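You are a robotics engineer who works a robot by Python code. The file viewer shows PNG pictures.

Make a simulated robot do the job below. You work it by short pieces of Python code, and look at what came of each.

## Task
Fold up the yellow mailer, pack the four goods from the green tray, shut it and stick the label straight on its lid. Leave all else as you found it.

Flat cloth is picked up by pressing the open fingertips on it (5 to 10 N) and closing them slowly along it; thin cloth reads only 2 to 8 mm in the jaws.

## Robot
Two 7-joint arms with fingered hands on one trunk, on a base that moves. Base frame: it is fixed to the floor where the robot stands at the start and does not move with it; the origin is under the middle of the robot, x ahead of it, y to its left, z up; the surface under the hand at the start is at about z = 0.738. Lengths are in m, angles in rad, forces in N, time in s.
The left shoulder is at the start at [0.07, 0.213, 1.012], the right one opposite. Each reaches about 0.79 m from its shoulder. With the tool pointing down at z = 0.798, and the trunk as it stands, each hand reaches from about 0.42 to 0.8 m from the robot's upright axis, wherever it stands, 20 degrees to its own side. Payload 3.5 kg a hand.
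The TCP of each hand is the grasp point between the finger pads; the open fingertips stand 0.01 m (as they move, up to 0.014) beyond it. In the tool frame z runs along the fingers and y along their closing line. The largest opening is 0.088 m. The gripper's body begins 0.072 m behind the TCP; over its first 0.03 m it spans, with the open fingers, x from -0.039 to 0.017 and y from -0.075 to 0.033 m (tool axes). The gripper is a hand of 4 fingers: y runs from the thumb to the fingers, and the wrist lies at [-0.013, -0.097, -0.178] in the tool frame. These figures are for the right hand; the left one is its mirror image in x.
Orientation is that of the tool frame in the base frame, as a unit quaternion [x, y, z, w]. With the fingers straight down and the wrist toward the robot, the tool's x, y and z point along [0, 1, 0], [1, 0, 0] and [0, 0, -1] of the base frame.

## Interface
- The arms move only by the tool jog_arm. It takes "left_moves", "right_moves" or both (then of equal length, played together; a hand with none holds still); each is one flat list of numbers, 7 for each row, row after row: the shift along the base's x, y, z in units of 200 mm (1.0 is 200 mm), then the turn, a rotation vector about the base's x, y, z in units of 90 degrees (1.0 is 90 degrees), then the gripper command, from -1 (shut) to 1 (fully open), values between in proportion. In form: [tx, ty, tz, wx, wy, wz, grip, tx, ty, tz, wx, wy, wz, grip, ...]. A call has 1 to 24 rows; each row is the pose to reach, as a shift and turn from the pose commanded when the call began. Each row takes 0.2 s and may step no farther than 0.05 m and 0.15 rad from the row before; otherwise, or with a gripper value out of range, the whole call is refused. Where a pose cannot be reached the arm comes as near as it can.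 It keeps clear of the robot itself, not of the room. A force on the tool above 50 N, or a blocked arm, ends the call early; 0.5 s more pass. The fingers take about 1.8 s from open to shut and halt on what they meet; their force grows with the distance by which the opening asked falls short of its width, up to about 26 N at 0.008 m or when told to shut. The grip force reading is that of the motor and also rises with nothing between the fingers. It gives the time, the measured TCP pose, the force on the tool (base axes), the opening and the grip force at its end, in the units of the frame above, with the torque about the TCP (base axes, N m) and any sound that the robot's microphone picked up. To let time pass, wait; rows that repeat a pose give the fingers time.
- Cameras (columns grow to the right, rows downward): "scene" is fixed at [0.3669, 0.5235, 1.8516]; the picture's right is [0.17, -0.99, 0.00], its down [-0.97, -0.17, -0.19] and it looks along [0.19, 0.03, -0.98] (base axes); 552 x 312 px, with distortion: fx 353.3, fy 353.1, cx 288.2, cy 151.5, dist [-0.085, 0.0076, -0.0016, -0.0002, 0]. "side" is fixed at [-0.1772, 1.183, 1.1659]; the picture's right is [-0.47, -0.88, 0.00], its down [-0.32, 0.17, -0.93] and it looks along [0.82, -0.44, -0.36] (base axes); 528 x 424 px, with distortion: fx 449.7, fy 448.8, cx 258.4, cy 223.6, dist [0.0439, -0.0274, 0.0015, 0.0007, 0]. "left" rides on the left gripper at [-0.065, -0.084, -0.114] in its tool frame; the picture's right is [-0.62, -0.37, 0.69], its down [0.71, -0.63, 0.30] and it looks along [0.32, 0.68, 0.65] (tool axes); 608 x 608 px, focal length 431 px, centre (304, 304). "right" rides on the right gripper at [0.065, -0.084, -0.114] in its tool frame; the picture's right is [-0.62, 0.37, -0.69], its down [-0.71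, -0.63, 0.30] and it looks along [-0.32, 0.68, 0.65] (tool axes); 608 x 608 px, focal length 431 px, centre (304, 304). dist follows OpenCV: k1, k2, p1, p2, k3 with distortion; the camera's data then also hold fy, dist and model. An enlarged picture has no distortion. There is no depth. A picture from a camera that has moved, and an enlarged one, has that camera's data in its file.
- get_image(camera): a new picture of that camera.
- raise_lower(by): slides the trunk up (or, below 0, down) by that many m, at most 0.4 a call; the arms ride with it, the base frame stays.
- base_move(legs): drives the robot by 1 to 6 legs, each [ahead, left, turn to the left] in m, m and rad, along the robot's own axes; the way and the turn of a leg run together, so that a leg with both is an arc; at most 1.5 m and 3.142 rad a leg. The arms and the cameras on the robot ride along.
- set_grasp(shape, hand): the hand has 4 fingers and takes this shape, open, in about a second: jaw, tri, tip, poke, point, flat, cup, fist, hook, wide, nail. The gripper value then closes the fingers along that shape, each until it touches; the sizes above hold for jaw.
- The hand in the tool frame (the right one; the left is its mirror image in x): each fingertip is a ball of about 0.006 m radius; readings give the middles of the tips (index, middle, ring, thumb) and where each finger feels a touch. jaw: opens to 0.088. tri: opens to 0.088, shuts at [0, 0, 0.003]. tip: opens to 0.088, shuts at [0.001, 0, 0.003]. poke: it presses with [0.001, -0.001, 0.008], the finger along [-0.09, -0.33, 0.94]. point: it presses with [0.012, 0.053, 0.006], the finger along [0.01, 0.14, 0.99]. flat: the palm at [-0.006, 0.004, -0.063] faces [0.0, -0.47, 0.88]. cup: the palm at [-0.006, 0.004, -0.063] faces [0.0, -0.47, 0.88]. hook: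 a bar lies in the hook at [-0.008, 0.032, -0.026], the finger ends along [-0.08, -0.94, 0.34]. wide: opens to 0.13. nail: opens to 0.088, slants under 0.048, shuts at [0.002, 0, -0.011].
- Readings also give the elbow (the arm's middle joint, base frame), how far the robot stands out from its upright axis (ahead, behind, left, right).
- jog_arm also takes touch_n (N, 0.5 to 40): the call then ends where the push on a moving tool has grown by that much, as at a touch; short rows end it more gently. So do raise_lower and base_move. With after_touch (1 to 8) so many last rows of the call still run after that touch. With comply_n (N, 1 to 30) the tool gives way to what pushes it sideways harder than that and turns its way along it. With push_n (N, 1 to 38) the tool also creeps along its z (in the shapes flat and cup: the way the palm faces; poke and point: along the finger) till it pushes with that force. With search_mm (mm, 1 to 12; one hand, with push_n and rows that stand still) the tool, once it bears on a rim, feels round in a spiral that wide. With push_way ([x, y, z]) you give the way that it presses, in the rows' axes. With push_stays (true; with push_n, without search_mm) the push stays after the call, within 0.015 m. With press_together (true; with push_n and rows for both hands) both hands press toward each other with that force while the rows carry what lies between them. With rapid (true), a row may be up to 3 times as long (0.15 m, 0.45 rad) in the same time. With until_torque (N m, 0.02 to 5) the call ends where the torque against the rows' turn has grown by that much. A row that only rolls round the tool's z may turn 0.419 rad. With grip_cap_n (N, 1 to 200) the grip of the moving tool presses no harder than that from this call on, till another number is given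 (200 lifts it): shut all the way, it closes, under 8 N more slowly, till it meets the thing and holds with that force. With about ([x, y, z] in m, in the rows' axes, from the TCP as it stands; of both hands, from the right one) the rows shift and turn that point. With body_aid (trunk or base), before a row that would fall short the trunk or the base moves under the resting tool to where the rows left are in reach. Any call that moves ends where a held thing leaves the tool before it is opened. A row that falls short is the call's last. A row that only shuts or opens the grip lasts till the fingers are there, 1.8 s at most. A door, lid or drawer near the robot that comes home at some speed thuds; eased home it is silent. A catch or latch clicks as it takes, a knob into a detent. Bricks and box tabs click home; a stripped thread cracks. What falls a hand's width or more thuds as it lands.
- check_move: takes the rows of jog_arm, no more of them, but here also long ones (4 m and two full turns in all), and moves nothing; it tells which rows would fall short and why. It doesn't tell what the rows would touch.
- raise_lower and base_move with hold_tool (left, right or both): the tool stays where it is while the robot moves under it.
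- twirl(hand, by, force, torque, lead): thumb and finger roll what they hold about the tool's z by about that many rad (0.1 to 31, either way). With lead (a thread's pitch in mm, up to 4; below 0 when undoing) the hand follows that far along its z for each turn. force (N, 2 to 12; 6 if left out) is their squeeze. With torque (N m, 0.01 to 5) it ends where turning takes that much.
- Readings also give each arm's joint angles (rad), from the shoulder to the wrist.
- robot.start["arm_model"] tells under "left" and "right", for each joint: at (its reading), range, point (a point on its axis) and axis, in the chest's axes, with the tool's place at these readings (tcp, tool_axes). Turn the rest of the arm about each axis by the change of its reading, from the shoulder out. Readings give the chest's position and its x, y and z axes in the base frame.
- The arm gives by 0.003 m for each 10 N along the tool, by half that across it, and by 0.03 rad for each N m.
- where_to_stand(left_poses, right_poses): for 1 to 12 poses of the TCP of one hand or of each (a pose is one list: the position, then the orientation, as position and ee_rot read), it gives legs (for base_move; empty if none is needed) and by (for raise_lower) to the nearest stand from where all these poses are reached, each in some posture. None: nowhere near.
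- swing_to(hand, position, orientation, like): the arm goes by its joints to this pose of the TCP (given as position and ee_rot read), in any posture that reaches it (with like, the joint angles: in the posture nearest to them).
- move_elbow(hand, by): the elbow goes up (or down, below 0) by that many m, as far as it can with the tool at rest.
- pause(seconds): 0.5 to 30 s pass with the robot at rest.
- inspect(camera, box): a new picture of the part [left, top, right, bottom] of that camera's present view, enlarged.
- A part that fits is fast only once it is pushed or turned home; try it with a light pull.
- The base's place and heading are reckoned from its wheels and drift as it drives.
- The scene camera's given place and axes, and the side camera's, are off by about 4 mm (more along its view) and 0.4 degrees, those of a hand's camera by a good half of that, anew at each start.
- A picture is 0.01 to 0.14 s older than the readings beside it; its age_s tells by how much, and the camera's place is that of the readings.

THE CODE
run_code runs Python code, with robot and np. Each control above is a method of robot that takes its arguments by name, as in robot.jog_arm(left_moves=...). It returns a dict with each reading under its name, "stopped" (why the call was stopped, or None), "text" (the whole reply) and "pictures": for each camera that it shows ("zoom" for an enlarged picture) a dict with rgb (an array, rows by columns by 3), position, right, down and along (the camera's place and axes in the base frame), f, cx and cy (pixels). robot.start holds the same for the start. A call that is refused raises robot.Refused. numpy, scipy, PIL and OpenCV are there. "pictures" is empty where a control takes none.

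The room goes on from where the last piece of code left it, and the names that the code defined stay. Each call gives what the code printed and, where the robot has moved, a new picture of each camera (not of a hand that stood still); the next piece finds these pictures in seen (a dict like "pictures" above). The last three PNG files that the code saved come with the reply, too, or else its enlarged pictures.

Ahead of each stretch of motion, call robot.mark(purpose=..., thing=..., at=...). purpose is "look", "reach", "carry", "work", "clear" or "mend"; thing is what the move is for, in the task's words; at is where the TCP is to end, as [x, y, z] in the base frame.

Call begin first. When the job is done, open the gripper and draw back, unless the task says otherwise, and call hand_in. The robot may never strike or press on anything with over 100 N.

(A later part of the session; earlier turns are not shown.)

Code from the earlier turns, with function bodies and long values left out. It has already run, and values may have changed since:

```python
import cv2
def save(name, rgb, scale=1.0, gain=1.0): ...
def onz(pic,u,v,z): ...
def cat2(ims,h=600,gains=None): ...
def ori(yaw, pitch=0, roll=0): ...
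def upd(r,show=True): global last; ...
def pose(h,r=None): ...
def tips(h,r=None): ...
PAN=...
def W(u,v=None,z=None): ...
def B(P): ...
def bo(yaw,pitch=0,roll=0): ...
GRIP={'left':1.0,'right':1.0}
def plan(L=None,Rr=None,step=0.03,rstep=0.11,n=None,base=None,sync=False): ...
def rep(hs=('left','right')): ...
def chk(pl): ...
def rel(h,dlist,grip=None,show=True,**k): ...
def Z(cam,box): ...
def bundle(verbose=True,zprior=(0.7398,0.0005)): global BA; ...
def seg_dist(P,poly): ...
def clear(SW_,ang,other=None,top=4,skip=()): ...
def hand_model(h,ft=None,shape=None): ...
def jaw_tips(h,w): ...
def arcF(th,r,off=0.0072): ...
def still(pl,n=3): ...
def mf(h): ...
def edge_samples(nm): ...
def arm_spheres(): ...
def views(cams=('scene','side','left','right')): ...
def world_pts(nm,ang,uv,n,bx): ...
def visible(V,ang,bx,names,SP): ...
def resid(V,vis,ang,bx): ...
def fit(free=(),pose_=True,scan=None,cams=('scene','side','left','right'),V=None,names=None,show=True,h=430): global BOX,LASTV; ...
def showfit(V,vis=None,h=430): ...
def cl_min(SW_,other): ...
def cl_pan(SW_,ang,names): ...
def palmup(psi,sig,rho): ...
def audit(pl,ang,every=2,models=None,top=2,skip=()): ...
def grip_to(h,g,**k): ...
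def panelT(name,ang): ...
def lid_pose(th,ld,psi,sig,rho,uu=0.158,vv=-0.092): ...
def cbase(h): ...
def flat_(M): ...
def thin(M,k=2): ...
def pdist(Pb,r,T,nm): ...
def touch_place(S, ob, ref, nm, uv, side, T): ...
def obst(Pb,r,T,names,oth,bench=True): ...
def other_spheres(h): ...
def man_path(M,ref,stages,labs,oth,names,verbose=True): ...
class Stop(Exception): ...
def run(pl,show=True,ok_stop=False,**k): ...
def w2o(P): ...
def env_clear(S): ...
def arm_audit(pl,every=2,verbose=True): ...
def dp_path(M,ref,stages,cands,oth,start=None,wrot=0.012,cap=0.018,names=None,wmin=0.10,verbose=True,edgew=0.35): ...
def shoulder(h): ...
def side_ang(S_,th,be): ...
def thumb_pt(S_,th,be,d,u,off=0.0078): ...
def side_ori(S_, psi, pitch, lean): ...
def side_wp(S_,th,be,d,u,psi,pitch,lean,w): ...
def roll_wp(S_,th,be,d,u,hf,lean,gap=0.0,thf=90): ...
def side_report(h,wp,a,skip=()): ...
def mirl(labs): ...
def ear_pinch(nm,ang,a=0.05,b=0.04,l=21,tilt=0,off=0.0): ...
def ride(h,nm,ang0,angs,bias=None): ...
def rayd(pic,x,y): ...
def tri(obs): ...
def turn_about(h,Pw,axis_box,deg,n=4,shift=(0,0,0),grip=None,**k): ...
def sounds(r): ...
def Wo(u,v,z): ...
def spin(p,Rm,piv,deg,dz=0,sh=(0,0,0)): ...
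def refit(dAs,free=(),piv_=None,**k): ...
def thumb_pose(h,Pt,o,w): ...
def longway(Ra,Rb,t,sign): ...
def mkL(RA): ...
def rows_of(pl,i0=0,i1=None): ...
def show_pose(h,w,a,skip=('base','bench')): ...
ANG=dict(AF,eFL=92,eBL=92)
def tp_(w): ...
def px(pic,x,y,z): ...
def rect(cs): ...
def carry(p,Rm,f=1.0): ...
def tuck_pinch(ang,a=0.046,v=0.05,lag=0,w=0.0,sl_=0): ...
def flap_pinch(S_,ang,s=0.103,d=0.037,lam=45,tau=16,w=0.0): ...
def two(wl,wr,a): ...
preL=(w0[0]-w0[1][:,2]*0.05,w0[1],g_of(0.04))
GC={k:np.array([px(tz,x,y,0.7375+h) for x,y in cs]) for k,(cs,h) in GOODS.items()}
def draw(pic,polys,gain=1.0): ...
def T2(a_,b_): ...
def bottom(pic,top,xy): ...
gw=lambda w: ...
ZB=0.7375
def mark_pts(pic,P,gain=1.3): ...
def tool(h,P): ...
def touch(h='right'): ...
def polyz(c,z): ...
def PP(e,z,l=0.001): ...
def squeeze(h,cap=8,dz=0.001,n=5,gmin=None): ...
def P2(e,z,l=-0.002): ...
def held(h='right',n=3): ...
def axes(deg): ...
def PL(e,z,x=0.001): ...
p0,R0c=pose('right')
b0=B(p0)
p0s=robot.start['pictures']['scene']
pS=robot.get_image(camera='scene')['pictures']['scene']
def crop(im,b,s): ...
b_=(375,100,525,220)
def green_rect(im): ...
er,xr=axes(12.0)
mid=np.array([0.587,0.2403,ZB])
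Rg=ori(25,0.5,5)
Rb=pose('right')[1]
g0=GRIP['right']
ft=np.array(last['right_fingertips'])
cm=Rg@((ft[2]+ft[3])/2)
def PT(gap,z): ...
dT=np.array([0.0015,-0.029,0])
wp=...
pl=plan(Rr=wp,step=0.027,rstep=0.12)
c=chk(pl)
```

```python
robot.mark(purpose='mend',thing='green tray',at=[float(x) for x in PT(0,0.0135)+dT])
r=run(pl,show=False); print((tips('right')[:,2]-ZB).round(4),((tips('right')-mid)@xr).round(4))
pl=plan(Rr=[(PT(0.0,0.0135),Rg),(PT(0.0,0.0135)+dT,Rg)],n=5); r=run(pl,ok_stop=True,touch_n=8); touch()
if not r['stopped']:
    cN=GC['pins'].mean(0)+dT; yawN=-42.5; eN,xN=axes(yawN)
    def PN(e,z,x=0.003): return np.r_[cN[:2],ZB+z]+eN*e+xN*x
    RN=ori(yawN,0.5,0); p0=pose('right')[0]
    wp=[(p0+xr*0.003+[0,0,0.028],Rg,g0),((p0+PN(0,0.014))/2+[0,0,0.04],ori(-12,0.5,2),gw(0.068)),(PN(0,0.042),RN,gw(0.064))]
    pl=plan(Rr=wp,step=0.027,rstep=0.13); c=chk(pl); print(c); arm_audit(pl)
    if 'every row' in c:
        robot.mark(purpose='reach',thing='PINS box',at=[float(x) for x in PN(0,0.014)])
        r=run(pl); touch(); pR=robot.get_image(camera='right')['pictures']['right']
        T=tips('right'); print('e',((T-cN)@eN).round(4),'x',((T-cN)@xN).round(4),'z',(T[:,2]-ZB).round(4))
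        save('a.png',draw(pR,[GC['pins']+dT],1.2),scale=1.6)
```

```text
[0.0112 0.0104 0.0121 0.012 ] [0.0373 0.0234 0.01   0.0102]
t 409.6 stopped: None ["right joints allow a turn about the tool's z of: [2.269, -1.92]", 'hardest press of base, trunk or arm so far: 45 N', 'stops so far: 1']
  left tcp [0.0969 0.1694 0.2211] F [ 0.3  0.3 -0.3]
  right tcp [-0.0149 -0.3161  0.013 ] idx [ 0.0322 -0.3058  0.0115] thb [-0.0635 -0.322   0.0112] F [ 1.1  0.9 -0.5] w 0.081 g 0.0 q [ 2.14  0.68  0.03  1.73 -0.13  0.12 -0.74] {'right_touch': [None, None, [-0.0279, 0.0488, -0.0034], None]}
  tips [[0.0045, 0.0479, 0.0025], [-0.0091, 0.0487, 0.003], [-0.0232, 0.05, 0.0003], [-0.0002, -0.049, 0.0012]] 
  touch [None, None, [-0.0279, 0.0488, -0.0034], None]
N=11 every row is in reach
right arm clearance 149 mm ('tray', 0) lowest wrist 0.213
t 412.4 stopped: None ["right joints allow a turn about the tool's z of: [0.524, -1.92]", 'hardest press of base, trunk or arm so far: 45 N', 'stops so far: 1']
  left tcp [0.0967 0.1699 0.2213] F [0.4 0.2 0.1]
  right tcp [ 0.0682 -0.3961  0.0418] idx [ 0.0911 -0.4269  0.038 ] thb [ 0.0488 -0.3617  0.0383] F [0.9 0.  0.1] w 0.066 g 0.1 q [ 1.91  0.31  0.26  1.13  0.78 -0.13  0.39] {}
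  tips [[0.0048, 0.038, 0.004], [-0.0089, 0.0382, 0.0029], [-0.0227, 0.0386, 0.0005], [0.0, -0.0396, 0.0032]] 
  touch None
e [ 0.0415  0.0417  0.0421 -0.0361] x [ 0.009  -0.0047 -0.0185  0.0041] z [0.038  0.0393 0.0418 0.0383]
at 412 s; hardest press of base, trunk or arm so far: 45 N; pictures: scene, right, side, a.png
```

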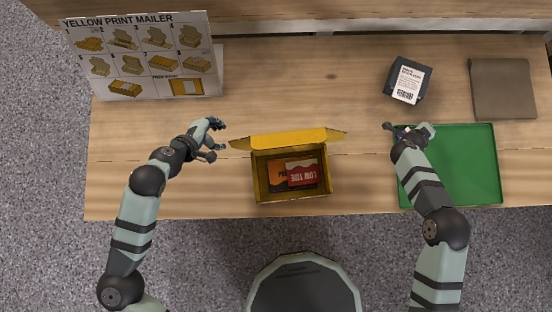

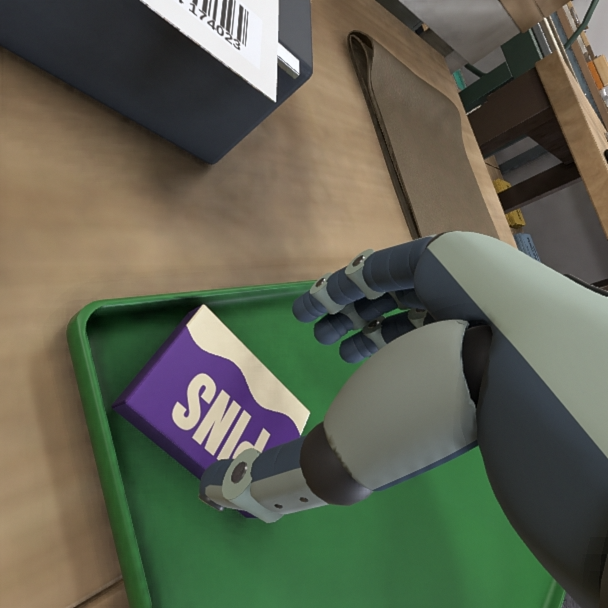

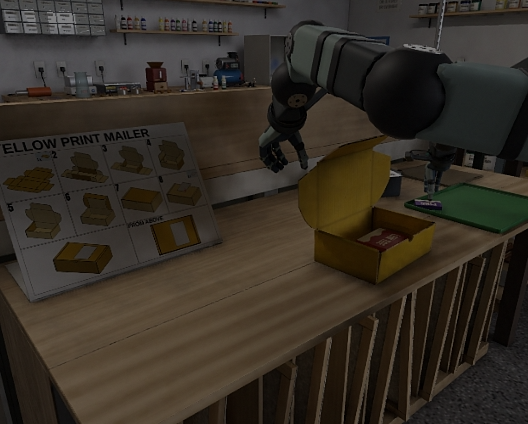

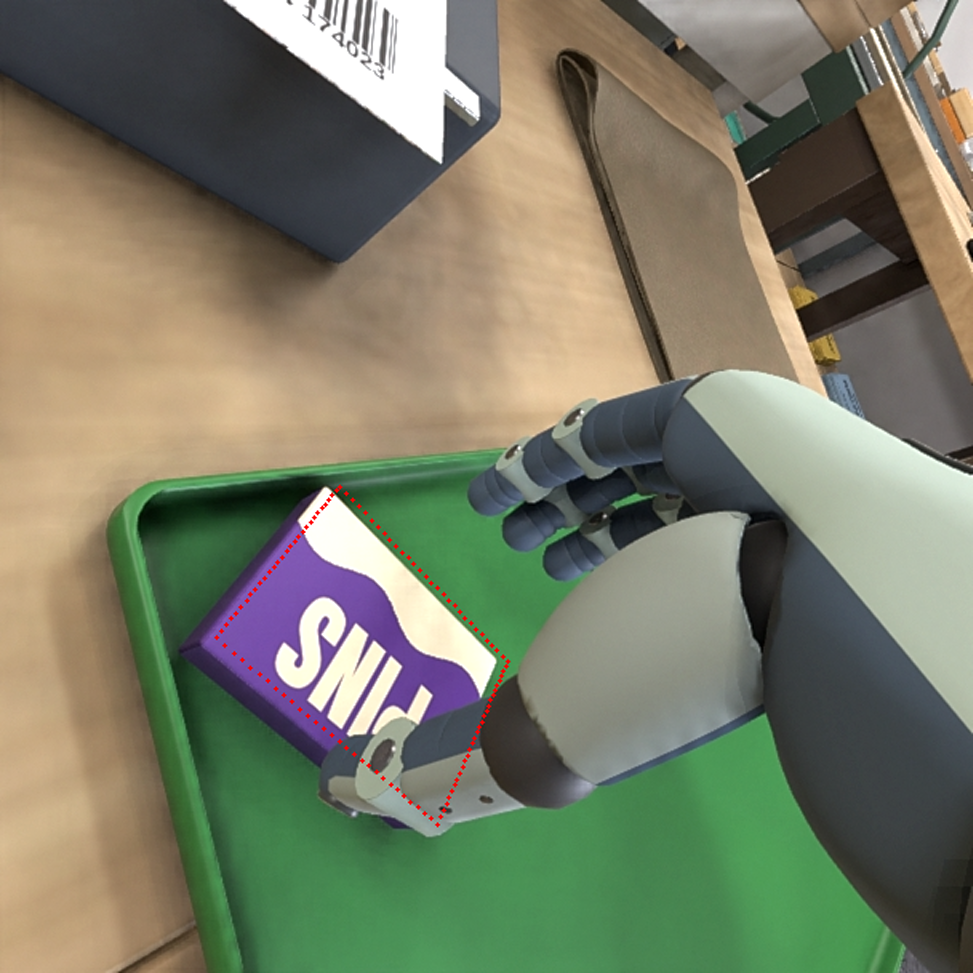

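```python
lab_r2=pR
Pc=np.array([onz(pR,x/1.6,y/1.6,ZB+0.0155) for x,y in ((324,487),(497,659),(196,646))]); ee=(Pc-cN)@eN; xx=(Pc-cN)@xN; print(ee.round(4),xx.round(4))
ec=float((ee[:2].mean()+ee[2])/2); xc=float((xx[0]+xx[1])/2)
rimP=np.array([onz(pR,x/1.6,y/1.6,ZB+0.016) for x,y in ((150,600),(243,950))]); d=(rimP[1]-rimP[0]); d/=np.linalg.norm(d)
th=PN(ec,0.016,xc+0.002)-eN*0.0396; print('thumb to rim',np.linalg.norm(np.cross(th-rimP[0],d)))
pg=PN(ec,0.012,xc+0.002)
pl=plan(Rr=[(PN(ec,0.024,xc+0.002),RN)],n=2); r=run(pl,show=False)
pl=plan(Rr=[(PN(ec,0.0145,xc+0.002),RN)],n=2); r=run(pl,ok_stop=True,touch_n=3); print((tips('right')[:,2]-ZB).round(4))
if (tips('right')[:,2]-ZB).min()<0.0135:
    ok=squeeze('right',8,0.0,n=7); print((tips('right')[:,2]-ZB).round(4))
```

```text
[ 0.0211  0.0227 -0.0285] [ 0.0375 -0.0318  0.0367]
thumb to rim 0.01216020174667795
t 414.3 stopped: None ["right joints allow a turn about the tool's z of: [0.349, -1.92]", 'hardest press of base, trunk or arm so far: 45 N', 'stops so far: 1']
  left tcp [0.0971 0.1697 0.2209] F [ 0.4 -0.3  0.6]
  right tcp [ 0.0652 -0.3896  0.0157] idx [ 0.0881 -0.4203  0.0122] thb [ 0.0458 -0.3551  0.012 ] F [ 0.6 -0.2 -0.3] w 0.066 g 0.0 q [ 1.84  0.3   0.26  1.11  0.77 -0.09  0.42] {}
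[0.0122 0.0133 0.0157 0.012 ]
t 417.3 stopped: None ["right joints allow a turn about the tool's z of: [0.349, -1.92]", 'hardest press of base, trunk or arm so far: 45 N', 'stops so far: 1']
  left tcp [0.097  0.1698 0.221 ] F [ 0.9  0.7 -0.3]
  right tcp [ 0.0651 -0.3894  0.016 ] idx [ 0.0821 -0.4096  0.014 ] thb [ 0.0495 -0.3609  0.0128] F [-0.3  0.1 -0.4] w 0.0452 g 7.8 q [ 1.84  0.3   0.26  1.11  0.76 -0.09  0.42] {'right_touch': [[0.0047, 0.0217, 0.0033], [-0.009, 0.022, 0.0029], [-0.0232, 0.0218, -0.0007], [0.0002, -0.0276, 0.0023]]}
  tips [[0.0049, 0.0259, 0.0023], [-0.0084, 0.0254, 0.003], [-0.023, 0.026, 0.0005], [0.0005, -0.0325, 0.0028]] 
  touch [[0.0047, 0.0217, 0.0033], [-0.009, 0.022, 0.0029], [-0.0232, 0.0218, -0.0007], [0.0002, -0.0276, 0.0023]]
[0.014  0.0133 0.0159 0.0128]
at 417 s; hardest press of base, trunk or arm so far: 45 N; pictures: scene, right, side
```

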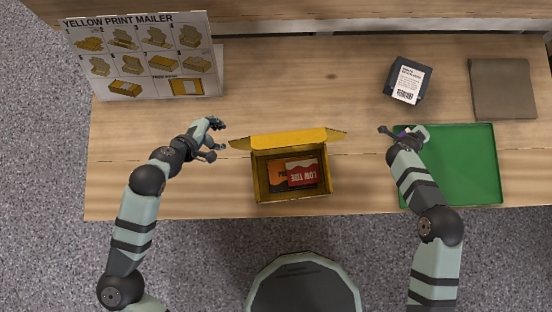

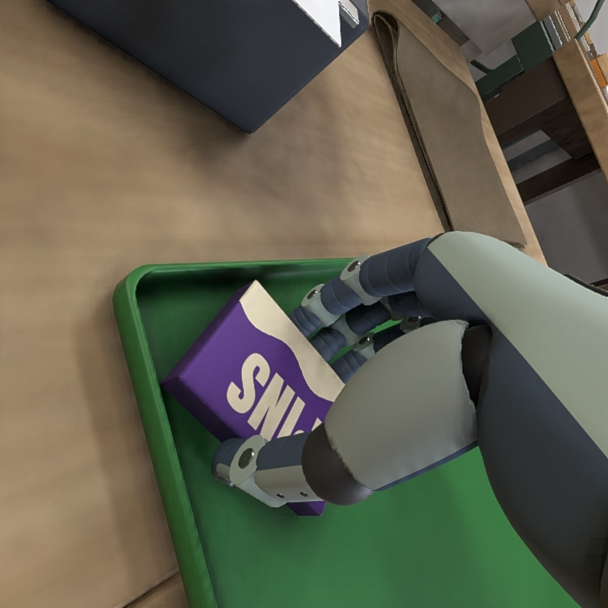

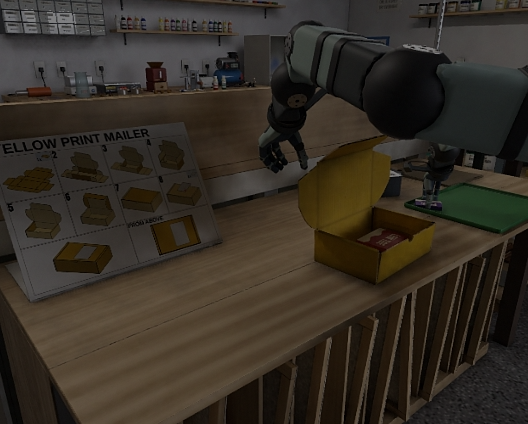

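```python
zs=Z('scene',[250,140,335,205]); 
a=zs['rgb'].astype(float); m=(a[...,0]>a[...,1]*2.2)&(a[...,0]>60)&(a[...,2]>a[...,1]*0.7); pts=np.argwhere(m)[:,::-1]
Pb=B(np.array([onz(zs,x,y,ZB+0.032) for x,y in pts[::20]])); print('LOW TIDE v',np.percentile(Pb[:,1],[0.5,99.5]).round(4),'u',np.percentile(Pb[:,0],[0.5,99.5]).round(4))
p0,R0c=pose('right'); b0=B(p0); Rb=bo(0,0.5,0); vN=0.056
wp=[(W(b0[0]-0.015,b0[1]+0.004,0.058),ori(-34,0.5,0)),(W(0.018,-0.35,0.090),ori(-12,0.5,0)),(W(-0.004,-0.25,0.104),ori(12,0.5,0)),(W(-0.008,-0.12,0.104),Rb),(W(-0.002,0.02,0.104),Rb),(W(0.003,vN-0.004,0.094),Rb),(W(0.004,vN,0.07),Rb),(W(0.004,vN,0.046),Rb)]
pl=plan(Rr=wp,step=0.027,rstep=0.12,base={'right':(p0+[0,0,0.02],R0c)}); print(chk(plan(Rr=wp,step=0.027,rstep=0.12))); audit(pl,ANG,every=2); arm_audit(pl)
```

```text
LOW TIDE v [-0.0579  0.0129] u [-0.0355  0.0207]
N=22 every row is in reach
0 r: thumb/bench 44 middle/bench 45
2 r: thumb/bench 66 middle/bench 66
4 r: thumb/bench 82 middle/bench 83
6 r: thumb/bench 90 middle/bench 90
8 r: index/dR 71 palm/dR 79
10 r: index/dR 26 middle/dR 38
12 r: ring/dR 21 middle/dR 24
14 r: ring/iR 27 ring/rR 27
16 r: middle/lid 33 index/lid 33
18 r: middle/lid 30 index/lid 31
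20 r: middle/lid 23 index/lid 23
21 r: middle/lid 22 index/lid 22
right arm clearance 166 mm ('tray', 0) lowest wrist 0.223
at 417 s; hardest press of base, trunk or arm so far: 45 N; pictures: scene, side, 1065_zoom.png
```

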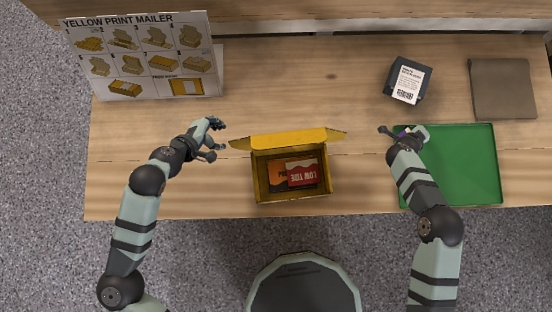

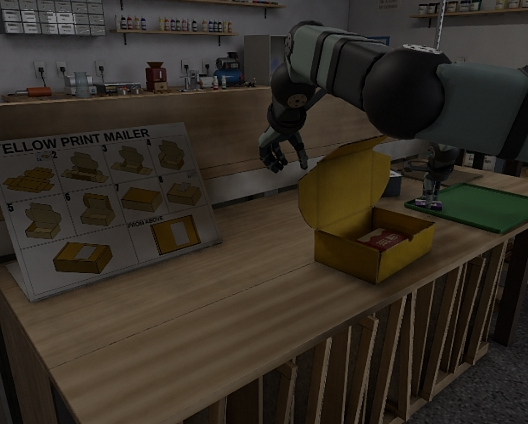

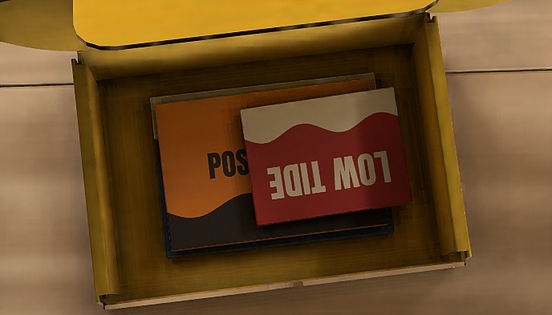

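```python
vN=0.0545
robot.mark(purpose='carry',thing='PINS box',at=[float(x) for x in W(0.004,vN,0.035)])
pl=plan(Rr=[(p0+[0,0,0.007],R0c),(p0+[0,0,0.022],R0c)],n=3); r=run(pl,show=False); touch()
if held():
    wp=[(W(b0[0]-0.015,b0[1]+0.004,0.060),ori(-34,0.5,0)),(W(0.018,-0.35,0.090),ori(-12,0.5,0)),(W(-0.004,-0.25,0.104),ori(12,0.5,0)),(W(-0.008,-0.12,0.104),Rb),(W(-0.002,0.02,0.104),Rb),(W(0.003,vN-0.004,0.094),Rb),(W(0.004,vN,0.07),Rb),(W(0.004,vN,0.046),Rb)]
    pl=plan(Rr=wp,step=0.026,rstep=0.12); r=run(pl,show=False); touch()
    pl=plan(Rr=[(W(0.004,vN,0.029),Rb)],n=4); r=run(pl,ok_stop=True,touch_n=2.5); touch()
    if B(pose('right')[0])[2]<0.039:
        robot.mark(purpose='clear',thing='PINS box',at=[float(x) for x in W(0.0,0.04,0.10)])
        r=grip_to('right',gw(0.062)); touch()
```

```text
tips [[0.0049, 0.0259, 0.0023], [-0.0084, 0.0254, 0.003], [-0.023, 0.026, 0.0005], [0.0005, -0.0325, 0.0028]] 
  touch [[0.0052, 0.0214, 0.0028], [-0.0084, 0.0223, 0.0023], [-0.0229, 0.0221, 0.0004], [-0.0001, -0.0272, 0.0022]]
t 420.7 stopped: stopped in row 10 (right hand): the held thing left the tool; the commanded pose is now the measured one ["right joints allow a turn about the tool's z of: [1.92, -4.189]", 'hardest press of base, trunk or arm so far: 45 N', 'stops so far: 1', 'stopped in row 10 (right hand): the held thing left the tool; the commanded pose is now the measured one']
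  left tcp [0.0978 0.169  0.2221] idx [0.1236 0.1625 0.2193] thb [0.0719 0.1683 0.2224] F [-0.5 -0.5 -0.8] w 0.0398 g 0.1 q [ 1.77  0.63  1.6   1.17  1.03 -0.15 -0.77] {}
  right tcp [-0.0018 -0.2548  0.1004] idx [ 0.0162 -0.2526  0.0968] thb [-0.0202 -0.2525  0.0975] F [ 0.5 -0.2 -0.8] w 0.0224 g 0.1 q [ 2.37  0.44  0.23  1.92  0.39  0.22 -0.21] {}
Traceback (most recent call last):
  File "code210", line 6, in <module>
    pl=plan(Rr=wp,step=0.026,rstep=0.12); r=run(pl,show=False); touch()
                                            ~~~^^^^^^^^^^^^^^^
  File "code68", line 8, in run
    raise Stop(r['stopped'])
Stop: stopped in row 10 (right hand): the held thing left the tool; the commanded pose is now the measured one
at 421 s; hardest press of base, trunk or arm so far: 45 N; pictures: scene, right, side
```

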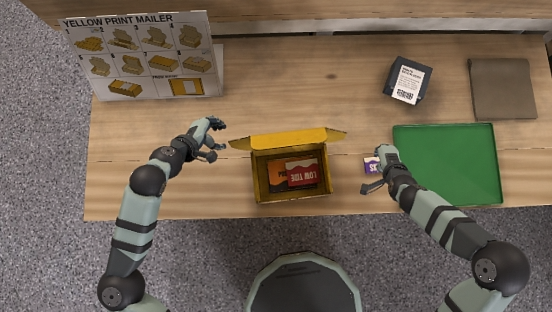

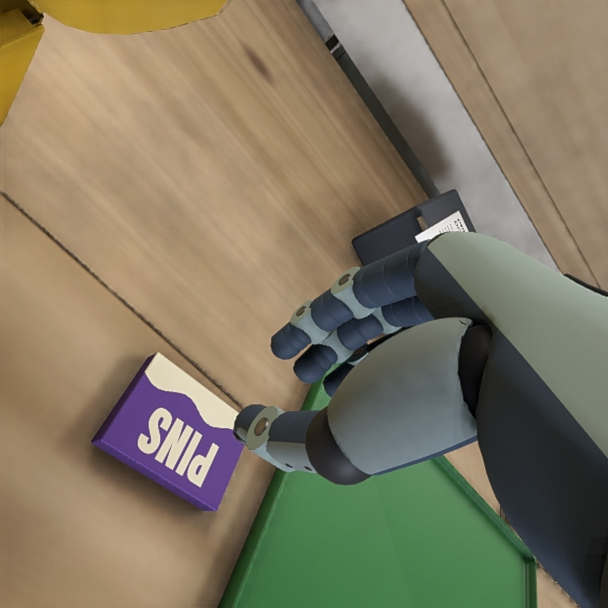

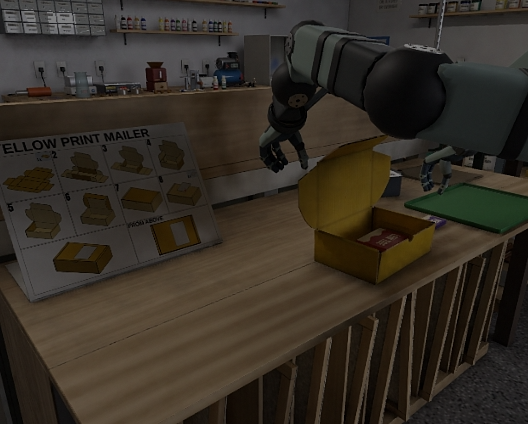

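```python
print(last['text'][-600:])
pR=robot.get_image(camera='right')['pictures']['right']
z1=Z('right',[75,340,255,520]); zs=Z('scene',[345,145,400,185])
save('a.png',cat2([z1],h=1216,gains=[1.3])); save('b.png',zs['rgb'],scale=2,gain=1.2)
```

```text
joint angles: [2.37, 0.438, 0.232, 1.915, 0.387, 0.223, -0.211]
right_elbow: [0.3366, 0.1493, 1.2489]
right joints allow a turn about the tool's z of: [1.92, -4.189]
trunk travel left (down, up): [-0.636, 0.204]
robot x, y, heading: [-0.0322, 0.3753, 0.322]
stands out: [0.708, 0.265, 0.427, 0.402]
chest position: [-0.0278, 0.3773, 1.0731]
chest axes: [[0.9483, 0.3172, -0.0036], [-0.3172, 0.9484, 0.0008], [0.0037, 0.0004, 1.0]]
hardest press of base, trunk or arm so far: 45 N
stops so far: 1
stopped in row 10 (right hand): the held thing left the tool; the commanded pose is now the measured one
at 421 s; hardest press of base, trunk or arm so far: 45 N; pictures: a.png, b.png
```

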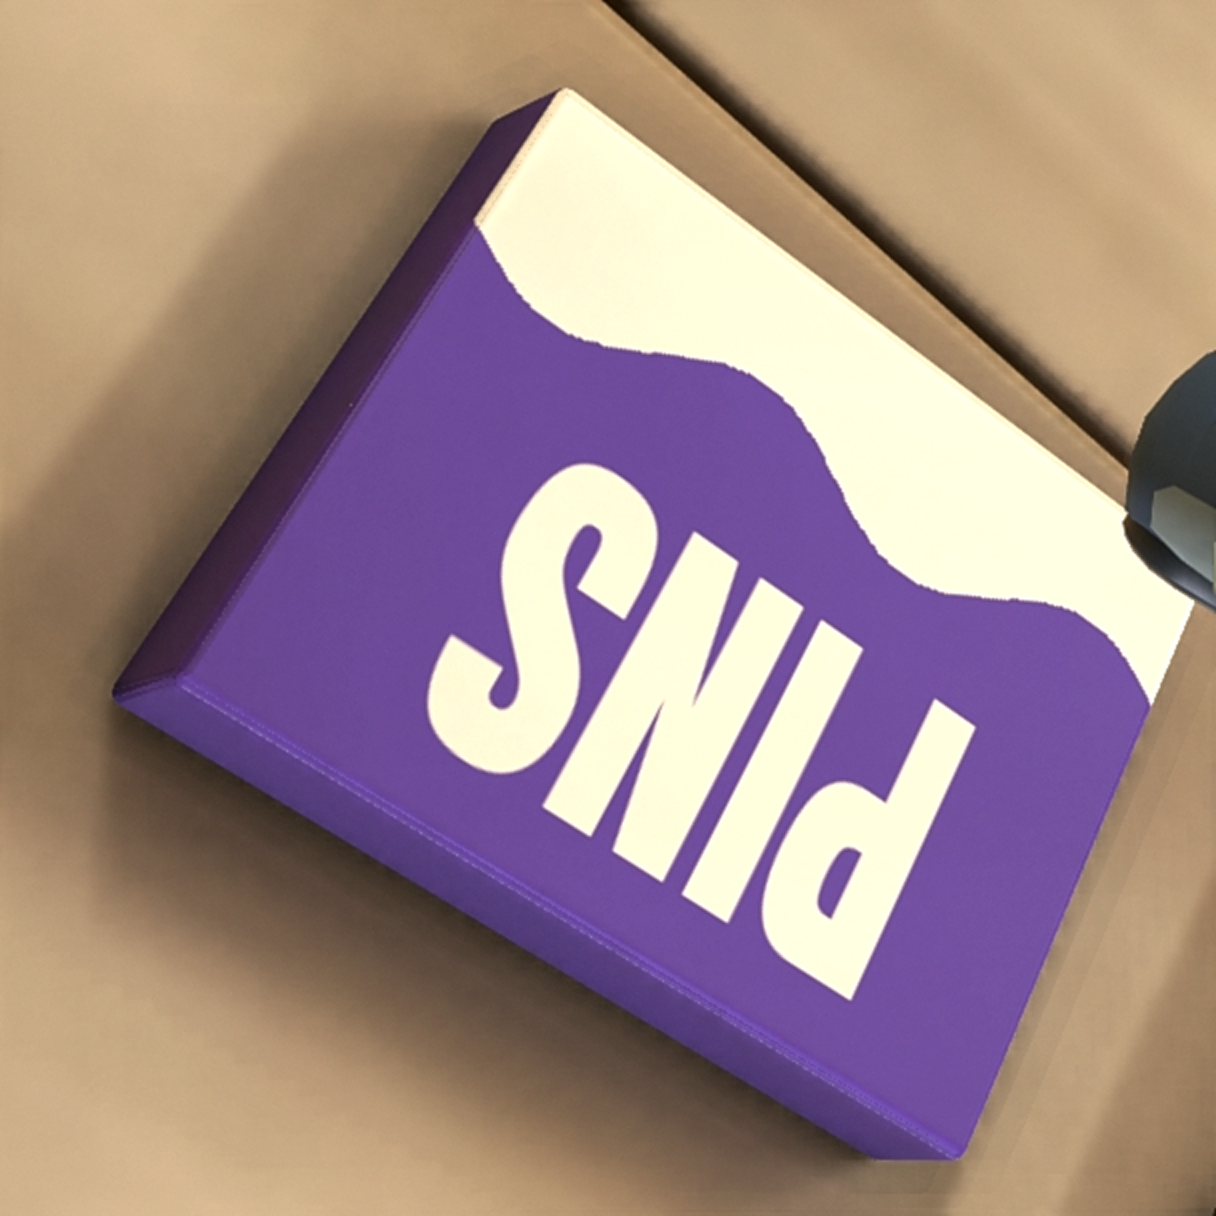

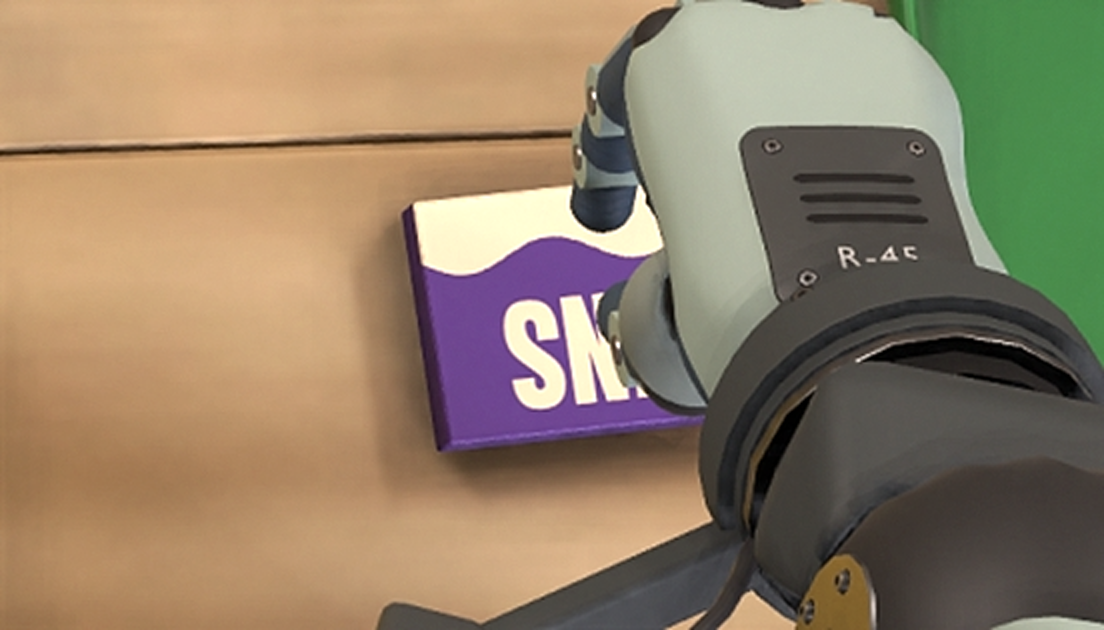

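```python
Pc=np.array([onz(z1,x/2,y/2,ZB+0.0118) for x,y in ((564,86),(181,677),(963,1160))]); print(Pc, np.linalg.norm(Pc[0]-Pc[1]),np.linalg.norm(Pc[2]-Pc[1]))
print(np.array([onz(zs,x/2,y/2,ZB+0.0118) for x,y in ((413,203),(447,441))]))
cN=(Pc[0]+Pc[2])/2; d=Pc[1]-Pc[2]; yawN=np.degrees(np.arctan2(d[1],d[0]))-90; eN,xN=axes(yawN); print(cN,yawN,B(cN))
RN=ori(yawN,0.0,3)
robot.mark(purpose='mend',thing='PINS box',at=[float(x) for x in PN(0.001,0.01,0.003)])
GRIP['right']=gw(0.064)
pl=plan(Rr=[(PN(0.001,0.06,0.003),RN),(PN(0.001,0.030,0.003),RN)],n=7); r=run(pl,show=False,ok_stop=True); rep(['right'])
T=tips('right'); eT=(T-cN)@eN; print('e',eT.round(4),'x',((T-cN)@xN).round(4),'z',(T[:,2]-ZB).round(4))
if eT[:3].min()>0.033 and eT[3]<-0.033:
    pl=plan(Rr=[(PN(0.001,0.007,0.003),RN)],n=5); r=run(pl,ok_stop=True,touch_n=2.5); print((tips('right')[:,2]-ZB).round(4))
    ok=squeeze('right',9,0.0003,n=7); print((tips('right')[:,2]-ZB).round(4))
```

```text
[[0.592  0.32   0.7493]
 [0.5453 0.3056 0.7493]
 [0.5649 0.2393 0.7493]] 0.04889356820001645 0.06915311359151047
[[0.5949 0.3191 0.7493]
 [0.548  0.3053 0.7493]]
[0.5784 0.2797 0.7493] 16.468289205748533 [-0.0035 -0.2684  0.0118]
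t 423.2 stopped: None ["right joints allow a turn about the tool's z of: [1.92, -2.443]", 'hardest press of base, trunk or arm so far: 45 N', 'stops so far: 1']
  left tcp [0.0975 0.1693 0.2219] F [-0.4 -0.1 -0.3]
  right tcp [-0.0035 -0.2637  0.0302] idx [ 0.034  -0.2592  0.0269] thb [-0.0414 -0.2624  0.0272] F [-0.6  0.1  0.1] w 0.0654 g 0.1 q [ 2.17  0.53  0.18  1.82  0.15  0.29 -0.44] {}
e [ 0.0372  0.0376  0.0377 -0.0381] x [ 0.0103 -0.0047 -0.0182  0.0049] z [0.0269 0.0265 0.0285 0.0272]
t 425.0 stopped: stopped in row 5 (right hand): the force on the tool changed by as much as was asked; the commanded pose now lies on the row's line, as far along as the tool got ["right joints allow a turn about the tool's z of: [1.92, -2.269]", 'hardest press of base, trunk or arm so far: 45 N', 'stops so far: 1', "stopped in row 5 (right hand): the force on the tool changed by as much as was asked; the commanded pose now lies on the row's line, as far along as the tool got"]
  left tcp [0.0973 0.1694 0.2219] F [ 0.1 -0.4 -0.6]
  right tcp [-0.001  -0.2657  0.0112] idx [ 0.0365 -0.2611  0.0079] thb [-0.0389 -0.2645  0.0082] F [-0.6 -0.4  1. ] w 0.0653 g 0.0 q [ 2.1   0.53  0.18  1.78  0.11  0.3  -0.45] {'right_touch': [None, [-0.0135, 0.0378, 0.0102], None, None]}
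[0.0079 0.0075 0.0094 0.0082]
t 427.3 stopped: None ["right joints allow a turn about the tool's z of: [1.92, -2.269]", 'hardest press of base, trunk or arm so far: 45 N', 'stops so far: 1']
  left tcp [0.0973 0.1694 0.2221] F [ 0.5 -0.4  0. ]
  right tcp [-0.001  -0.2658  0.0111] idx [ 0.0256 -0.2609  0.0079] thb [-0.0333 -0.264   0.008 ] F [ 0.6 -0.2  0.5] w 0.0448 g 9.1 q [ 2.1   0.53  0.18  1.78  0.11  0.3  -0.45] {'right_touch': [[0.0049, 0.0226, 0.0039], [-0.0096, 0.0217, 0.0028], [-0.0228, 0.0227, 0.0004], [0.0007, -0.0273, 0.0027]]}
  tips [[0.0055, 0.0264, 0.0035], [-0.01, 0.0257, 0.0026], [-0.0233, 0.0265, 0.0003], [0.0006, -0.0324, 0.0031]] 
  touch [[0.0049, 0.0226, 0.0039], [-0.0096, 0.0217, 0.0028], [-0.0228, 0.0227, 0.0004], [0.0007, -0.0273, 0.0027]]
[0.0079 0.008  0.0095 0.008 ]
at 427 s; hardest press of base, trunk or arm so far: 45 N; pictures: scene, right, side
```

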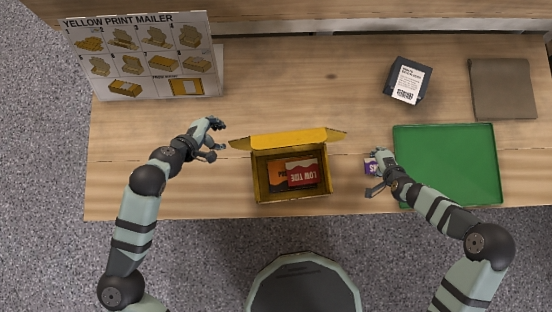

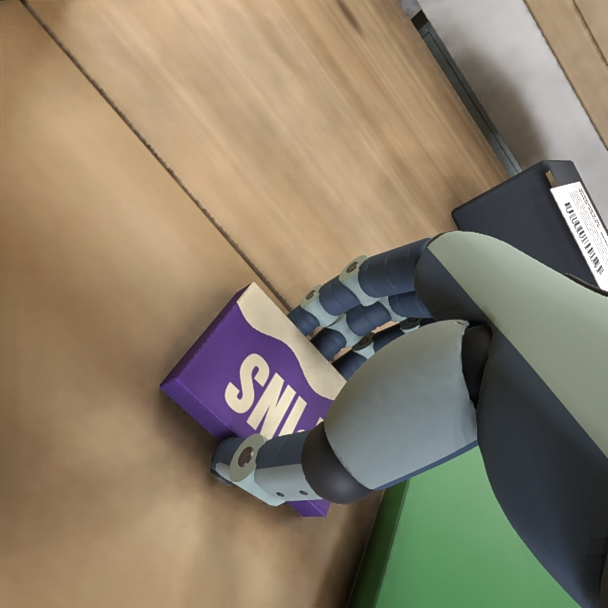

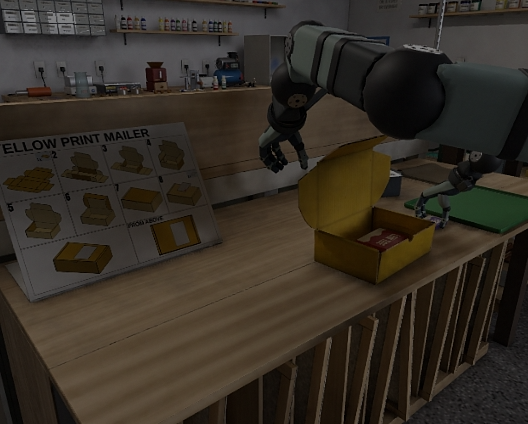

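```python
def pins_corner():
    z=Z('right',[140,260,340,460]); a=z['rgb'].astype(float)
    m=((a[...,2]>a[...,1]*1.5)&(a[...,0]>a[...,1]*1.15)); pts=np.argwhere(m)[:,::-1]
    i=pts[:,0].argmin(); j=pts[:,1].argmin(); return z,(pts[i]/3.04).round(1),(pts[j]/3.04).round(1),(pts.mean(0)/3.04).round(2)
a0=pins_corner(); print(a0[1:])
robot.mark(purpose='carry',thing='PINS box',at=[float(x) for x in W(0.004,vN,0.035)])
r=rel('right',[(0,0,0.004),(0,0,0.010),(0,0,0.016)],show=False); touch(); a1=pins_corner(); print(last['time_s'],a1[1:])
r=robot.pause(seconds=1.0); upd(r,False); touch(); a2=pins_corner(); print(last['time_s'],a2[1:],last['right_grasp_force'])
save('a.png',cat2([a0[0],a1[0],a2[0]],h=560,gains=[1.3]*3))
```

```text
(array([ 19.7, 125. ]), array([110.2,  24. ]), array([ 98.54, 118.49]))
  tips [[0.0055, 0.0264, 0.0035], [-0.01, 0.0257, 0.0026], [-0.0233, 0.0265, 0.0003], [0.0006, -0.0324, 0.0031]] 
  touch [[0.0047, 0.0223, 0.0033], [-0.0098, 0.0218, 0.0027], [-0.0228, 0.0216, 0.0005], [0.0006, -0.0272, 0.003]]
428.3 (array([ 19.7, 124.3]), array([111.2,  23.4]), array([ 97.8 , 117.06]))
  tips [[0.0055, 0.0264, 0.0035], [-0.01, 0.0257, 0.0026], [-0.0233, 0.0265, 0.0003], [0.0006, -0.0324, 0.0031]] 
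  touch [[0.0054, 0.0224, 0.0037], [-0.0094, 0.0223, 0.0031], [-0.0225, 0.0215, 0.0005], [0.0014, -0.0278, 0.0035]]
429.3 (array([ 19.4, 125. ]), array([110.2,  24. ]), array([ 97.93, 117.34])) 8.7
at 429 s; hardest press of base, trunk or arm so far: 45 N; pictures: scene, right, side, a.png
```

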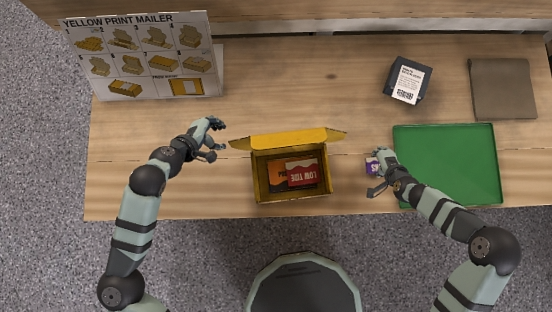

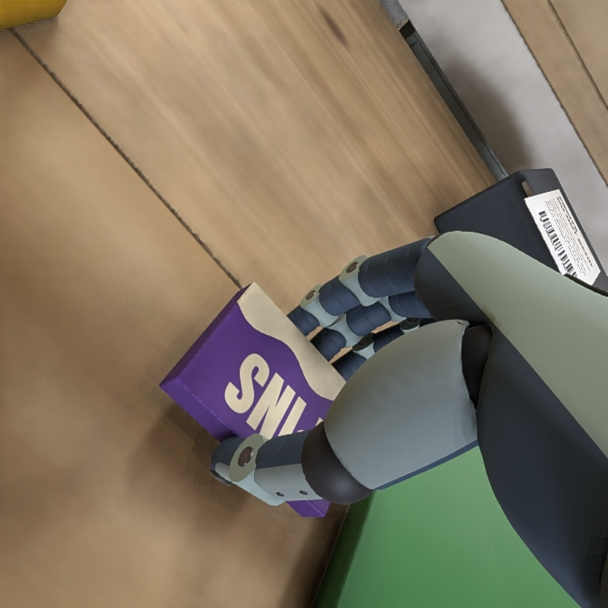

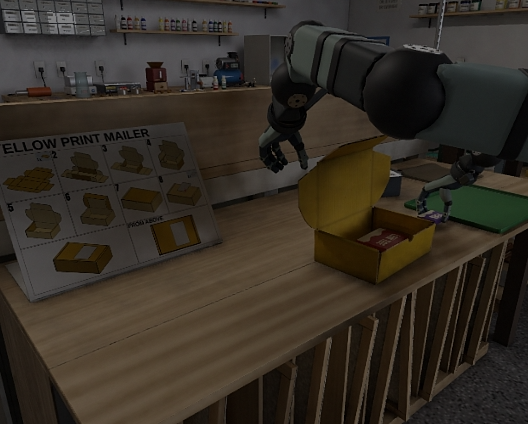

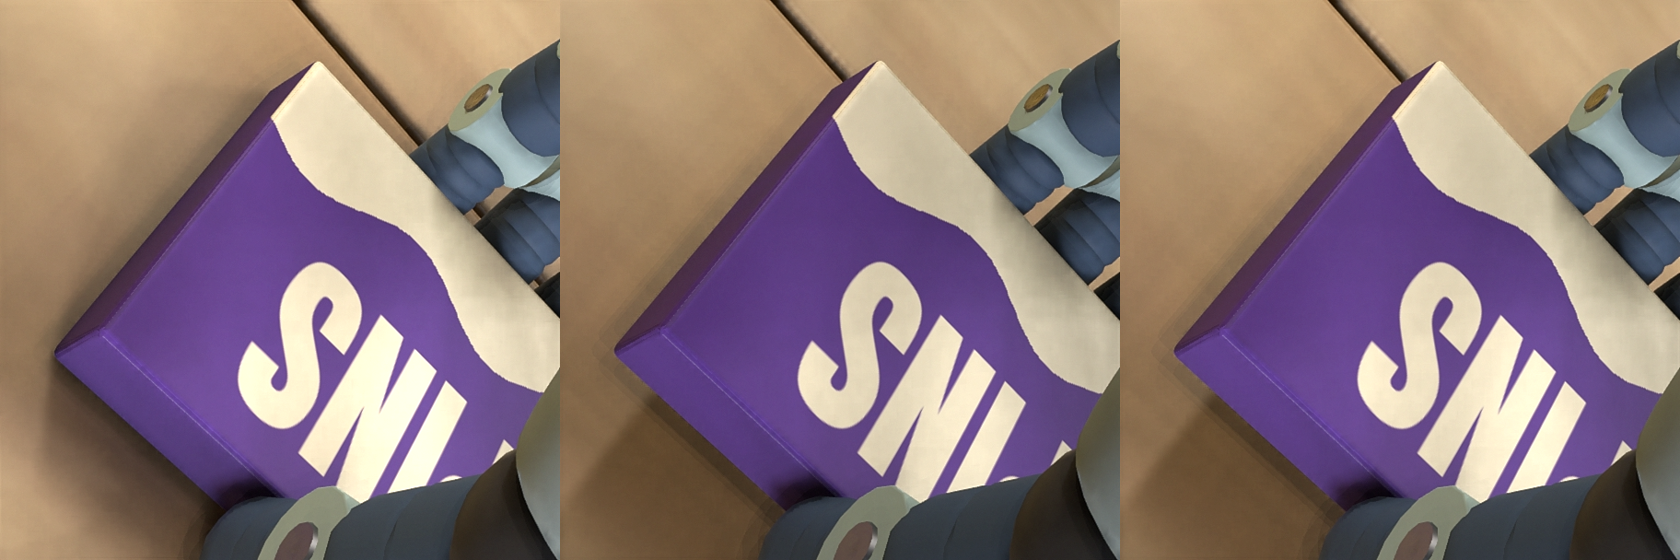

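```python
Rb=bo(0,0,3); p0,R0c=pose('right'); b0=B(p0)
wp=[(W(-0.003,b0[1]+0.012,0.066),R0c),(W(-0.006,-0.215,0.094),Rb),(W(-0.008,-0.14,0.101),Rb),(W(-0.002,0.02,0.099),Rb),(W(0.003,vN-0.004,0.088),Rb),(W(0.004,vN,0.068),Rb),(W(0.004,vN,0.045),Rb)]
pl=plan(Rr=wp,step=0.025,rstep=0.12); r=run(pl,show=False); touch()
pl=plan(Rr=[(W(0.004,vN,0.028),Rb)],n=4); r=run(pl,ok_stop=True,touch_n=2.5); touch()
if B(pose('right')[0])[2]<0.038:
    robot.mark(purpose='clear',thing='PINS box',at=[float(x) for x in W(0.0,0.04,0.10)])
    r=grip_to('right',gw(0.062)); touch()
```

```text
tips [[0.0036, 0.0261, 0.0032], [-0.01, 0.0257, 0.0026], [-0.0216, 0.0259, -0.0006], [0.0006, -0.0324, 0.0031]] 
  touch [[0.0049, 0.0217, 0.0043], [-0.0107, 0.0218, 0.0027], [-0.0222, 0.021, -0.0003], [0.0008, -0.0284, 0.0023]]
t 435.2 stopped: stopped in row 4 (right hand): the force on the tool changed by as much as was asked; the commanded pose now lies on the row's line, as far along as the tool got ["right joints allow a turn about the tool's z of: [0.349, -2.094]", 'hardest press of base, trunk or arm so far: 45 N', 'stops so far: 1', "stopped in row 4 (right hand): the force on the tool changed by as much as was asked; the commanded pose now lies on the row's line, as far along as the tool got"]
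  left tcp [0.0978 0.1705 0.222 ] F [-0.4  0.3  0.3]
  right tcp [0.0042 0.055  0.0324] idx [0.0303 0.0588 0.0294] thb [-0.0283  0.055   0.0294] F [-0.1 -0.7  0.6] w 0.0432 g 8.7 q [ 1.97 -0.23  0.67  1.47  0.68  0.17  0.19] {'right_touch': [[0.0052, 0.0222, 0.003], [-0.0103, 0.022, 0.0039], [-0.0223, 0.0212, 0.0004], [-0.0002, -0.028, 0.0018]]}
  tips [[0.0036, 0.0261, 0.0032], [-0.01, 0.0257, 0.0026], [-0.0216, 0.0259, -0.0006], [0.0, -0.0325, 0.003]] 
  touch [[0.0052, 0.0222, 0.003], [-0.0103, 0.022, 0.0039], [-0.0223, 0.0212, 0.0004], [-0.0002, -0.028, 0.0018]]
t 436.9 stopped: None ["right joints allow a turn about the tool's z of: [0.349, -2.094]", 'hardest press of base, trunk or arm so far: 45 N', 'stops so far: 1']
  left tcp [0.0978 0.1705 0.2221] F [ 0.4 -0.1 -0.2]
  right tcp [0.0042 0.0551 0.0325] idx [0.0414 0.0605 0.0293] thb [-0.0343  0.0552  0.0307] F [0.3 0.3 0.3] w 0.0647 g 0.1 q [ 1.97 -0.23  0.67  1.47  0.68  0.17  0.19] {'right_touch': [None, [-0.0121, 0.0416, 0.0103], None, None]}
  tips [[0.0051, 0.0372, 0.0035], [-0.0084, 0.0418, 0.0031], [-0.0237, 0.0373, -0.0004], [0.0001, -0.0385, 0.0018]] 
  touch [None, [-0.0121, 0.0416, 0.0103], None, None]
at 437 s; hardest press of base, trunk or arm so far: 45 N; pictures: scene, right, side
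```

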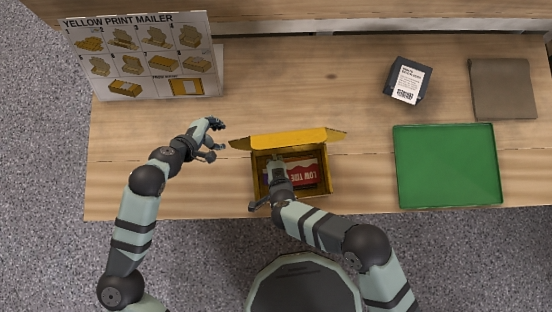

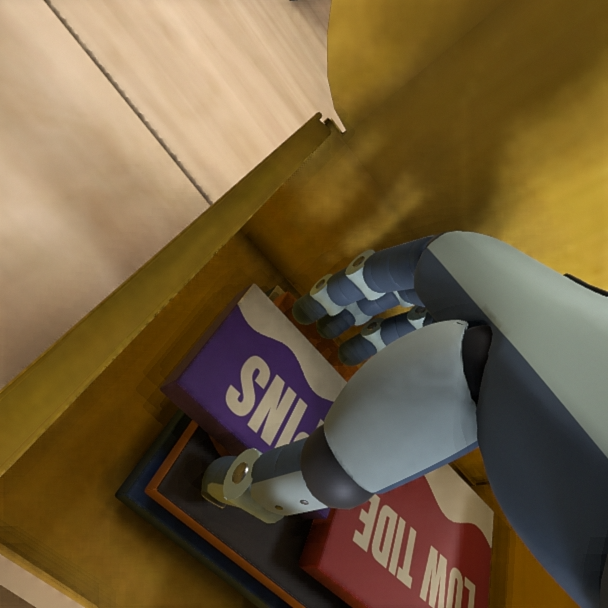

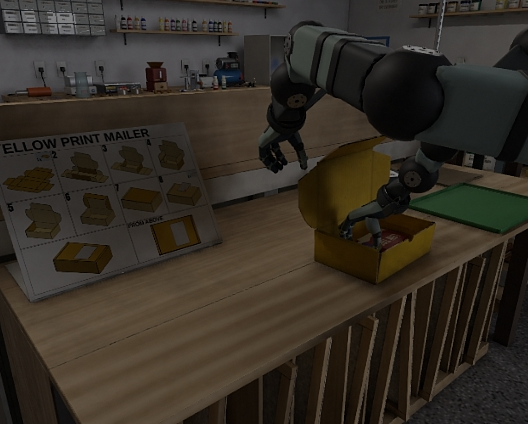

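```python
for k,v in PAN.items(): print(k,v[0],v[1],v[2],np.round(v[3],4).tolist())
print(BA, preL)
zi=Z('side',[0,120,230,300]); zj=Z('scene',[55,5,230,105])
save('a.png',cat2([zi],h=900,gains=[2.3])); save('b.png',cat2([zj],h=800,gains=[1.3]))
```

```text
base None None None [[0.0745, 0.1135], [0.0745, -0.1135], [-0.0745, -0.1135], [-0.0745, 0.1135]]
front base (-0.0745, 0) (0, 1) [[-0.0745, 0.1107], [-0.1425, 0.1107], [-0.1425, 0.0108], [-0.1383, 0.01], [-0.1347, 0.0076], [-0.1323, 0.0041], [-0.1315, 0.0], [-0.1323, -0.0041], [-0.1347, -0.0076], [-0.1383, -0.01], [-0.1425, -0.0108], [-0.1425, -0.1107], [-0.0745, -0.1107]]
back base (0.0745, 0) (0, -1) [[0.0745, 0.1107], [0.143, 0.1107], [0.143, -0.1107], [0.0745, -0.1107]]
eFL front (0, 0.1107) (1, 0) [[-0.0777, 0.1107], [-0.0777, 0.177], [-0.081, 0.1805], [-0.1245, 0.1805], [-0.1375, 0.156], [-0.1405, 0.1107]]
eFR front (0, -0.1107) (-1, 0) [[-0.0777, -0.1107], [-0.0777, -0.177], [-0.081, -0.1805], [-0.1245, -0.1805], [-0.1375, -0.156], [-0.1405, -0.1107]]
eBL back (0, 0.1107) (1, 0) [[0.0777, 0.1107], [0.0777, 0.177], [0.081, 0.1805], [0.1245, 0.1805], [0.1375, 0.156], [0.1405, 0.1107]]
eBR back (0, -0.1107) (-1, 0) [[0.0777, -0.1107], [0.0777, -0.177], [0.081, -0.1805], [0.1245, -0.1805], [0.1375, -0.156], [0.1405, -0.1107]]
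oL base (0, 0.1135) (1, 0) [[0.0755, 0.1135], [0.0755, 0.1823], [-0.0755, 0.1823], [-0.0755, 0.1135]]
rL oL (0, 0.1823) (1, 0) [[0.0715, 0.1823], [0.0713, 0.1897], [-0.0713, 0.1897], [-0.0715, 0.1823]]
iL rL (0, 0.1897) (1, 0) [[0.0713, 0.1897], [0.0685, 0.255], [0.055, 0.255], [0.052, 0.258], [0.027, 0.258], [0.024, 0.255], [-0.024, 0.255], [-0.027, 0.258], [-0.052, 0.258], [-0.055, 0.255], [-0.0685, 0.255], [-0.0713, 0.1897]]
oR base (0, -0.1135) (-1, 0) [[0.0755, -0.1135], [0.0755, -0.1823], [-0.0755, -0.1823], [-0.0755, -0.1135]]
rR oR (0, -0.1823) (-1, 0) [[0.0715, -0.1823], [0.0713, -0.1897], [-0.0713, -0.1897], [-0.0715, -0.1823]]
iR rR (0, -0.1897) (-1, 0) [[0.0713, -0.1897], [0.0685, -0.255], [0.055, -0.255], [0.052, -0.258], [0.027, -0.258], [0.024, -0.255], [-0.024, -0.255], [-0.027, -0.258], [-0.052, -0.258], [-0.055, -0.255], [-0.0685, -0.255], [-0.0713, -0.1897]]
lid back (0.143, 0) (0, -1) [[0.143, 0.103], [0.288, 0.103], [0.288, -0.103], [0.143, -0.103]]
dL lid (0, 0.103) (1, 0) [[0.146, 0.103], [0.1475, 0.11], [0.153, 0.121], [0.163, 0.132], [0.176, 0.1425], [0.191, 0.1525], [0.207, 0.1617], [0.261, 0.1617], [0.281, 0.103]]
dR lid (0, -0.103) (-1, 0) [[0.146, -0.103], [0.1475, -0.11], [0.153, -0.121], [0.163, -0.132], [0.176, -0.1425], [0.191, -0.1525], [0.207, -0.1617], [0.261, -0.1617], [0.281, -0.103]]
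tuck lid (0.288, 0) (0, -1) [[0.288, 0.098], [0.332, 0.098], [0.3389, 0.0966], [0.3447, 0.0927], [0.3486, 0.0869], [0.35, 0.08], [0.35, -0.08], [0.3486, -0.0869], [0.3447, -0.0927], [0.3389, -0.0966], [0.332, -0.098], [0.288, -0.098]]
{'cal': {'scene': array([0.0013, 0.0079, 0.0021, 0.0016, 0.0008, 0.0027]), 'side': array([-0.002 ,  0.0019, -0.0027, -0.0015, -0.0009, -0.0003]), 'left': array([-0.0004,  0.0022, -0.0034,  0.0008, -0.0021, -0.0002]), 'right': array([-0.0006, -0.0001, -0.0019,  0.0013,  0.0006, -0.0013])}, 'z': np.float64(0.7397671788124388), 's': np.float64(0.9976764026856777), 'bp': {0: array([0.5488, 0.5611, 0.2956]), 1: array([0.5424, 0.5604, 0.3084]), 2: array([0.4169, 0.532 , 0.2287]), 3: array([0.4198, 0.5332, 0.2115])}} (array([0.5348, 0.7278, 0.9592]), array([[-0.3042,  0.9493,  0.0797],
       [ 0.812 ,  0.3021, -0.4993],
       [-0.4981, -0.0872, -0.8627]]), -0.09090909090909083)
at 437 s; hardest press of base, trunk or arm so far: 45 N; pictures: a.png, b.png
```

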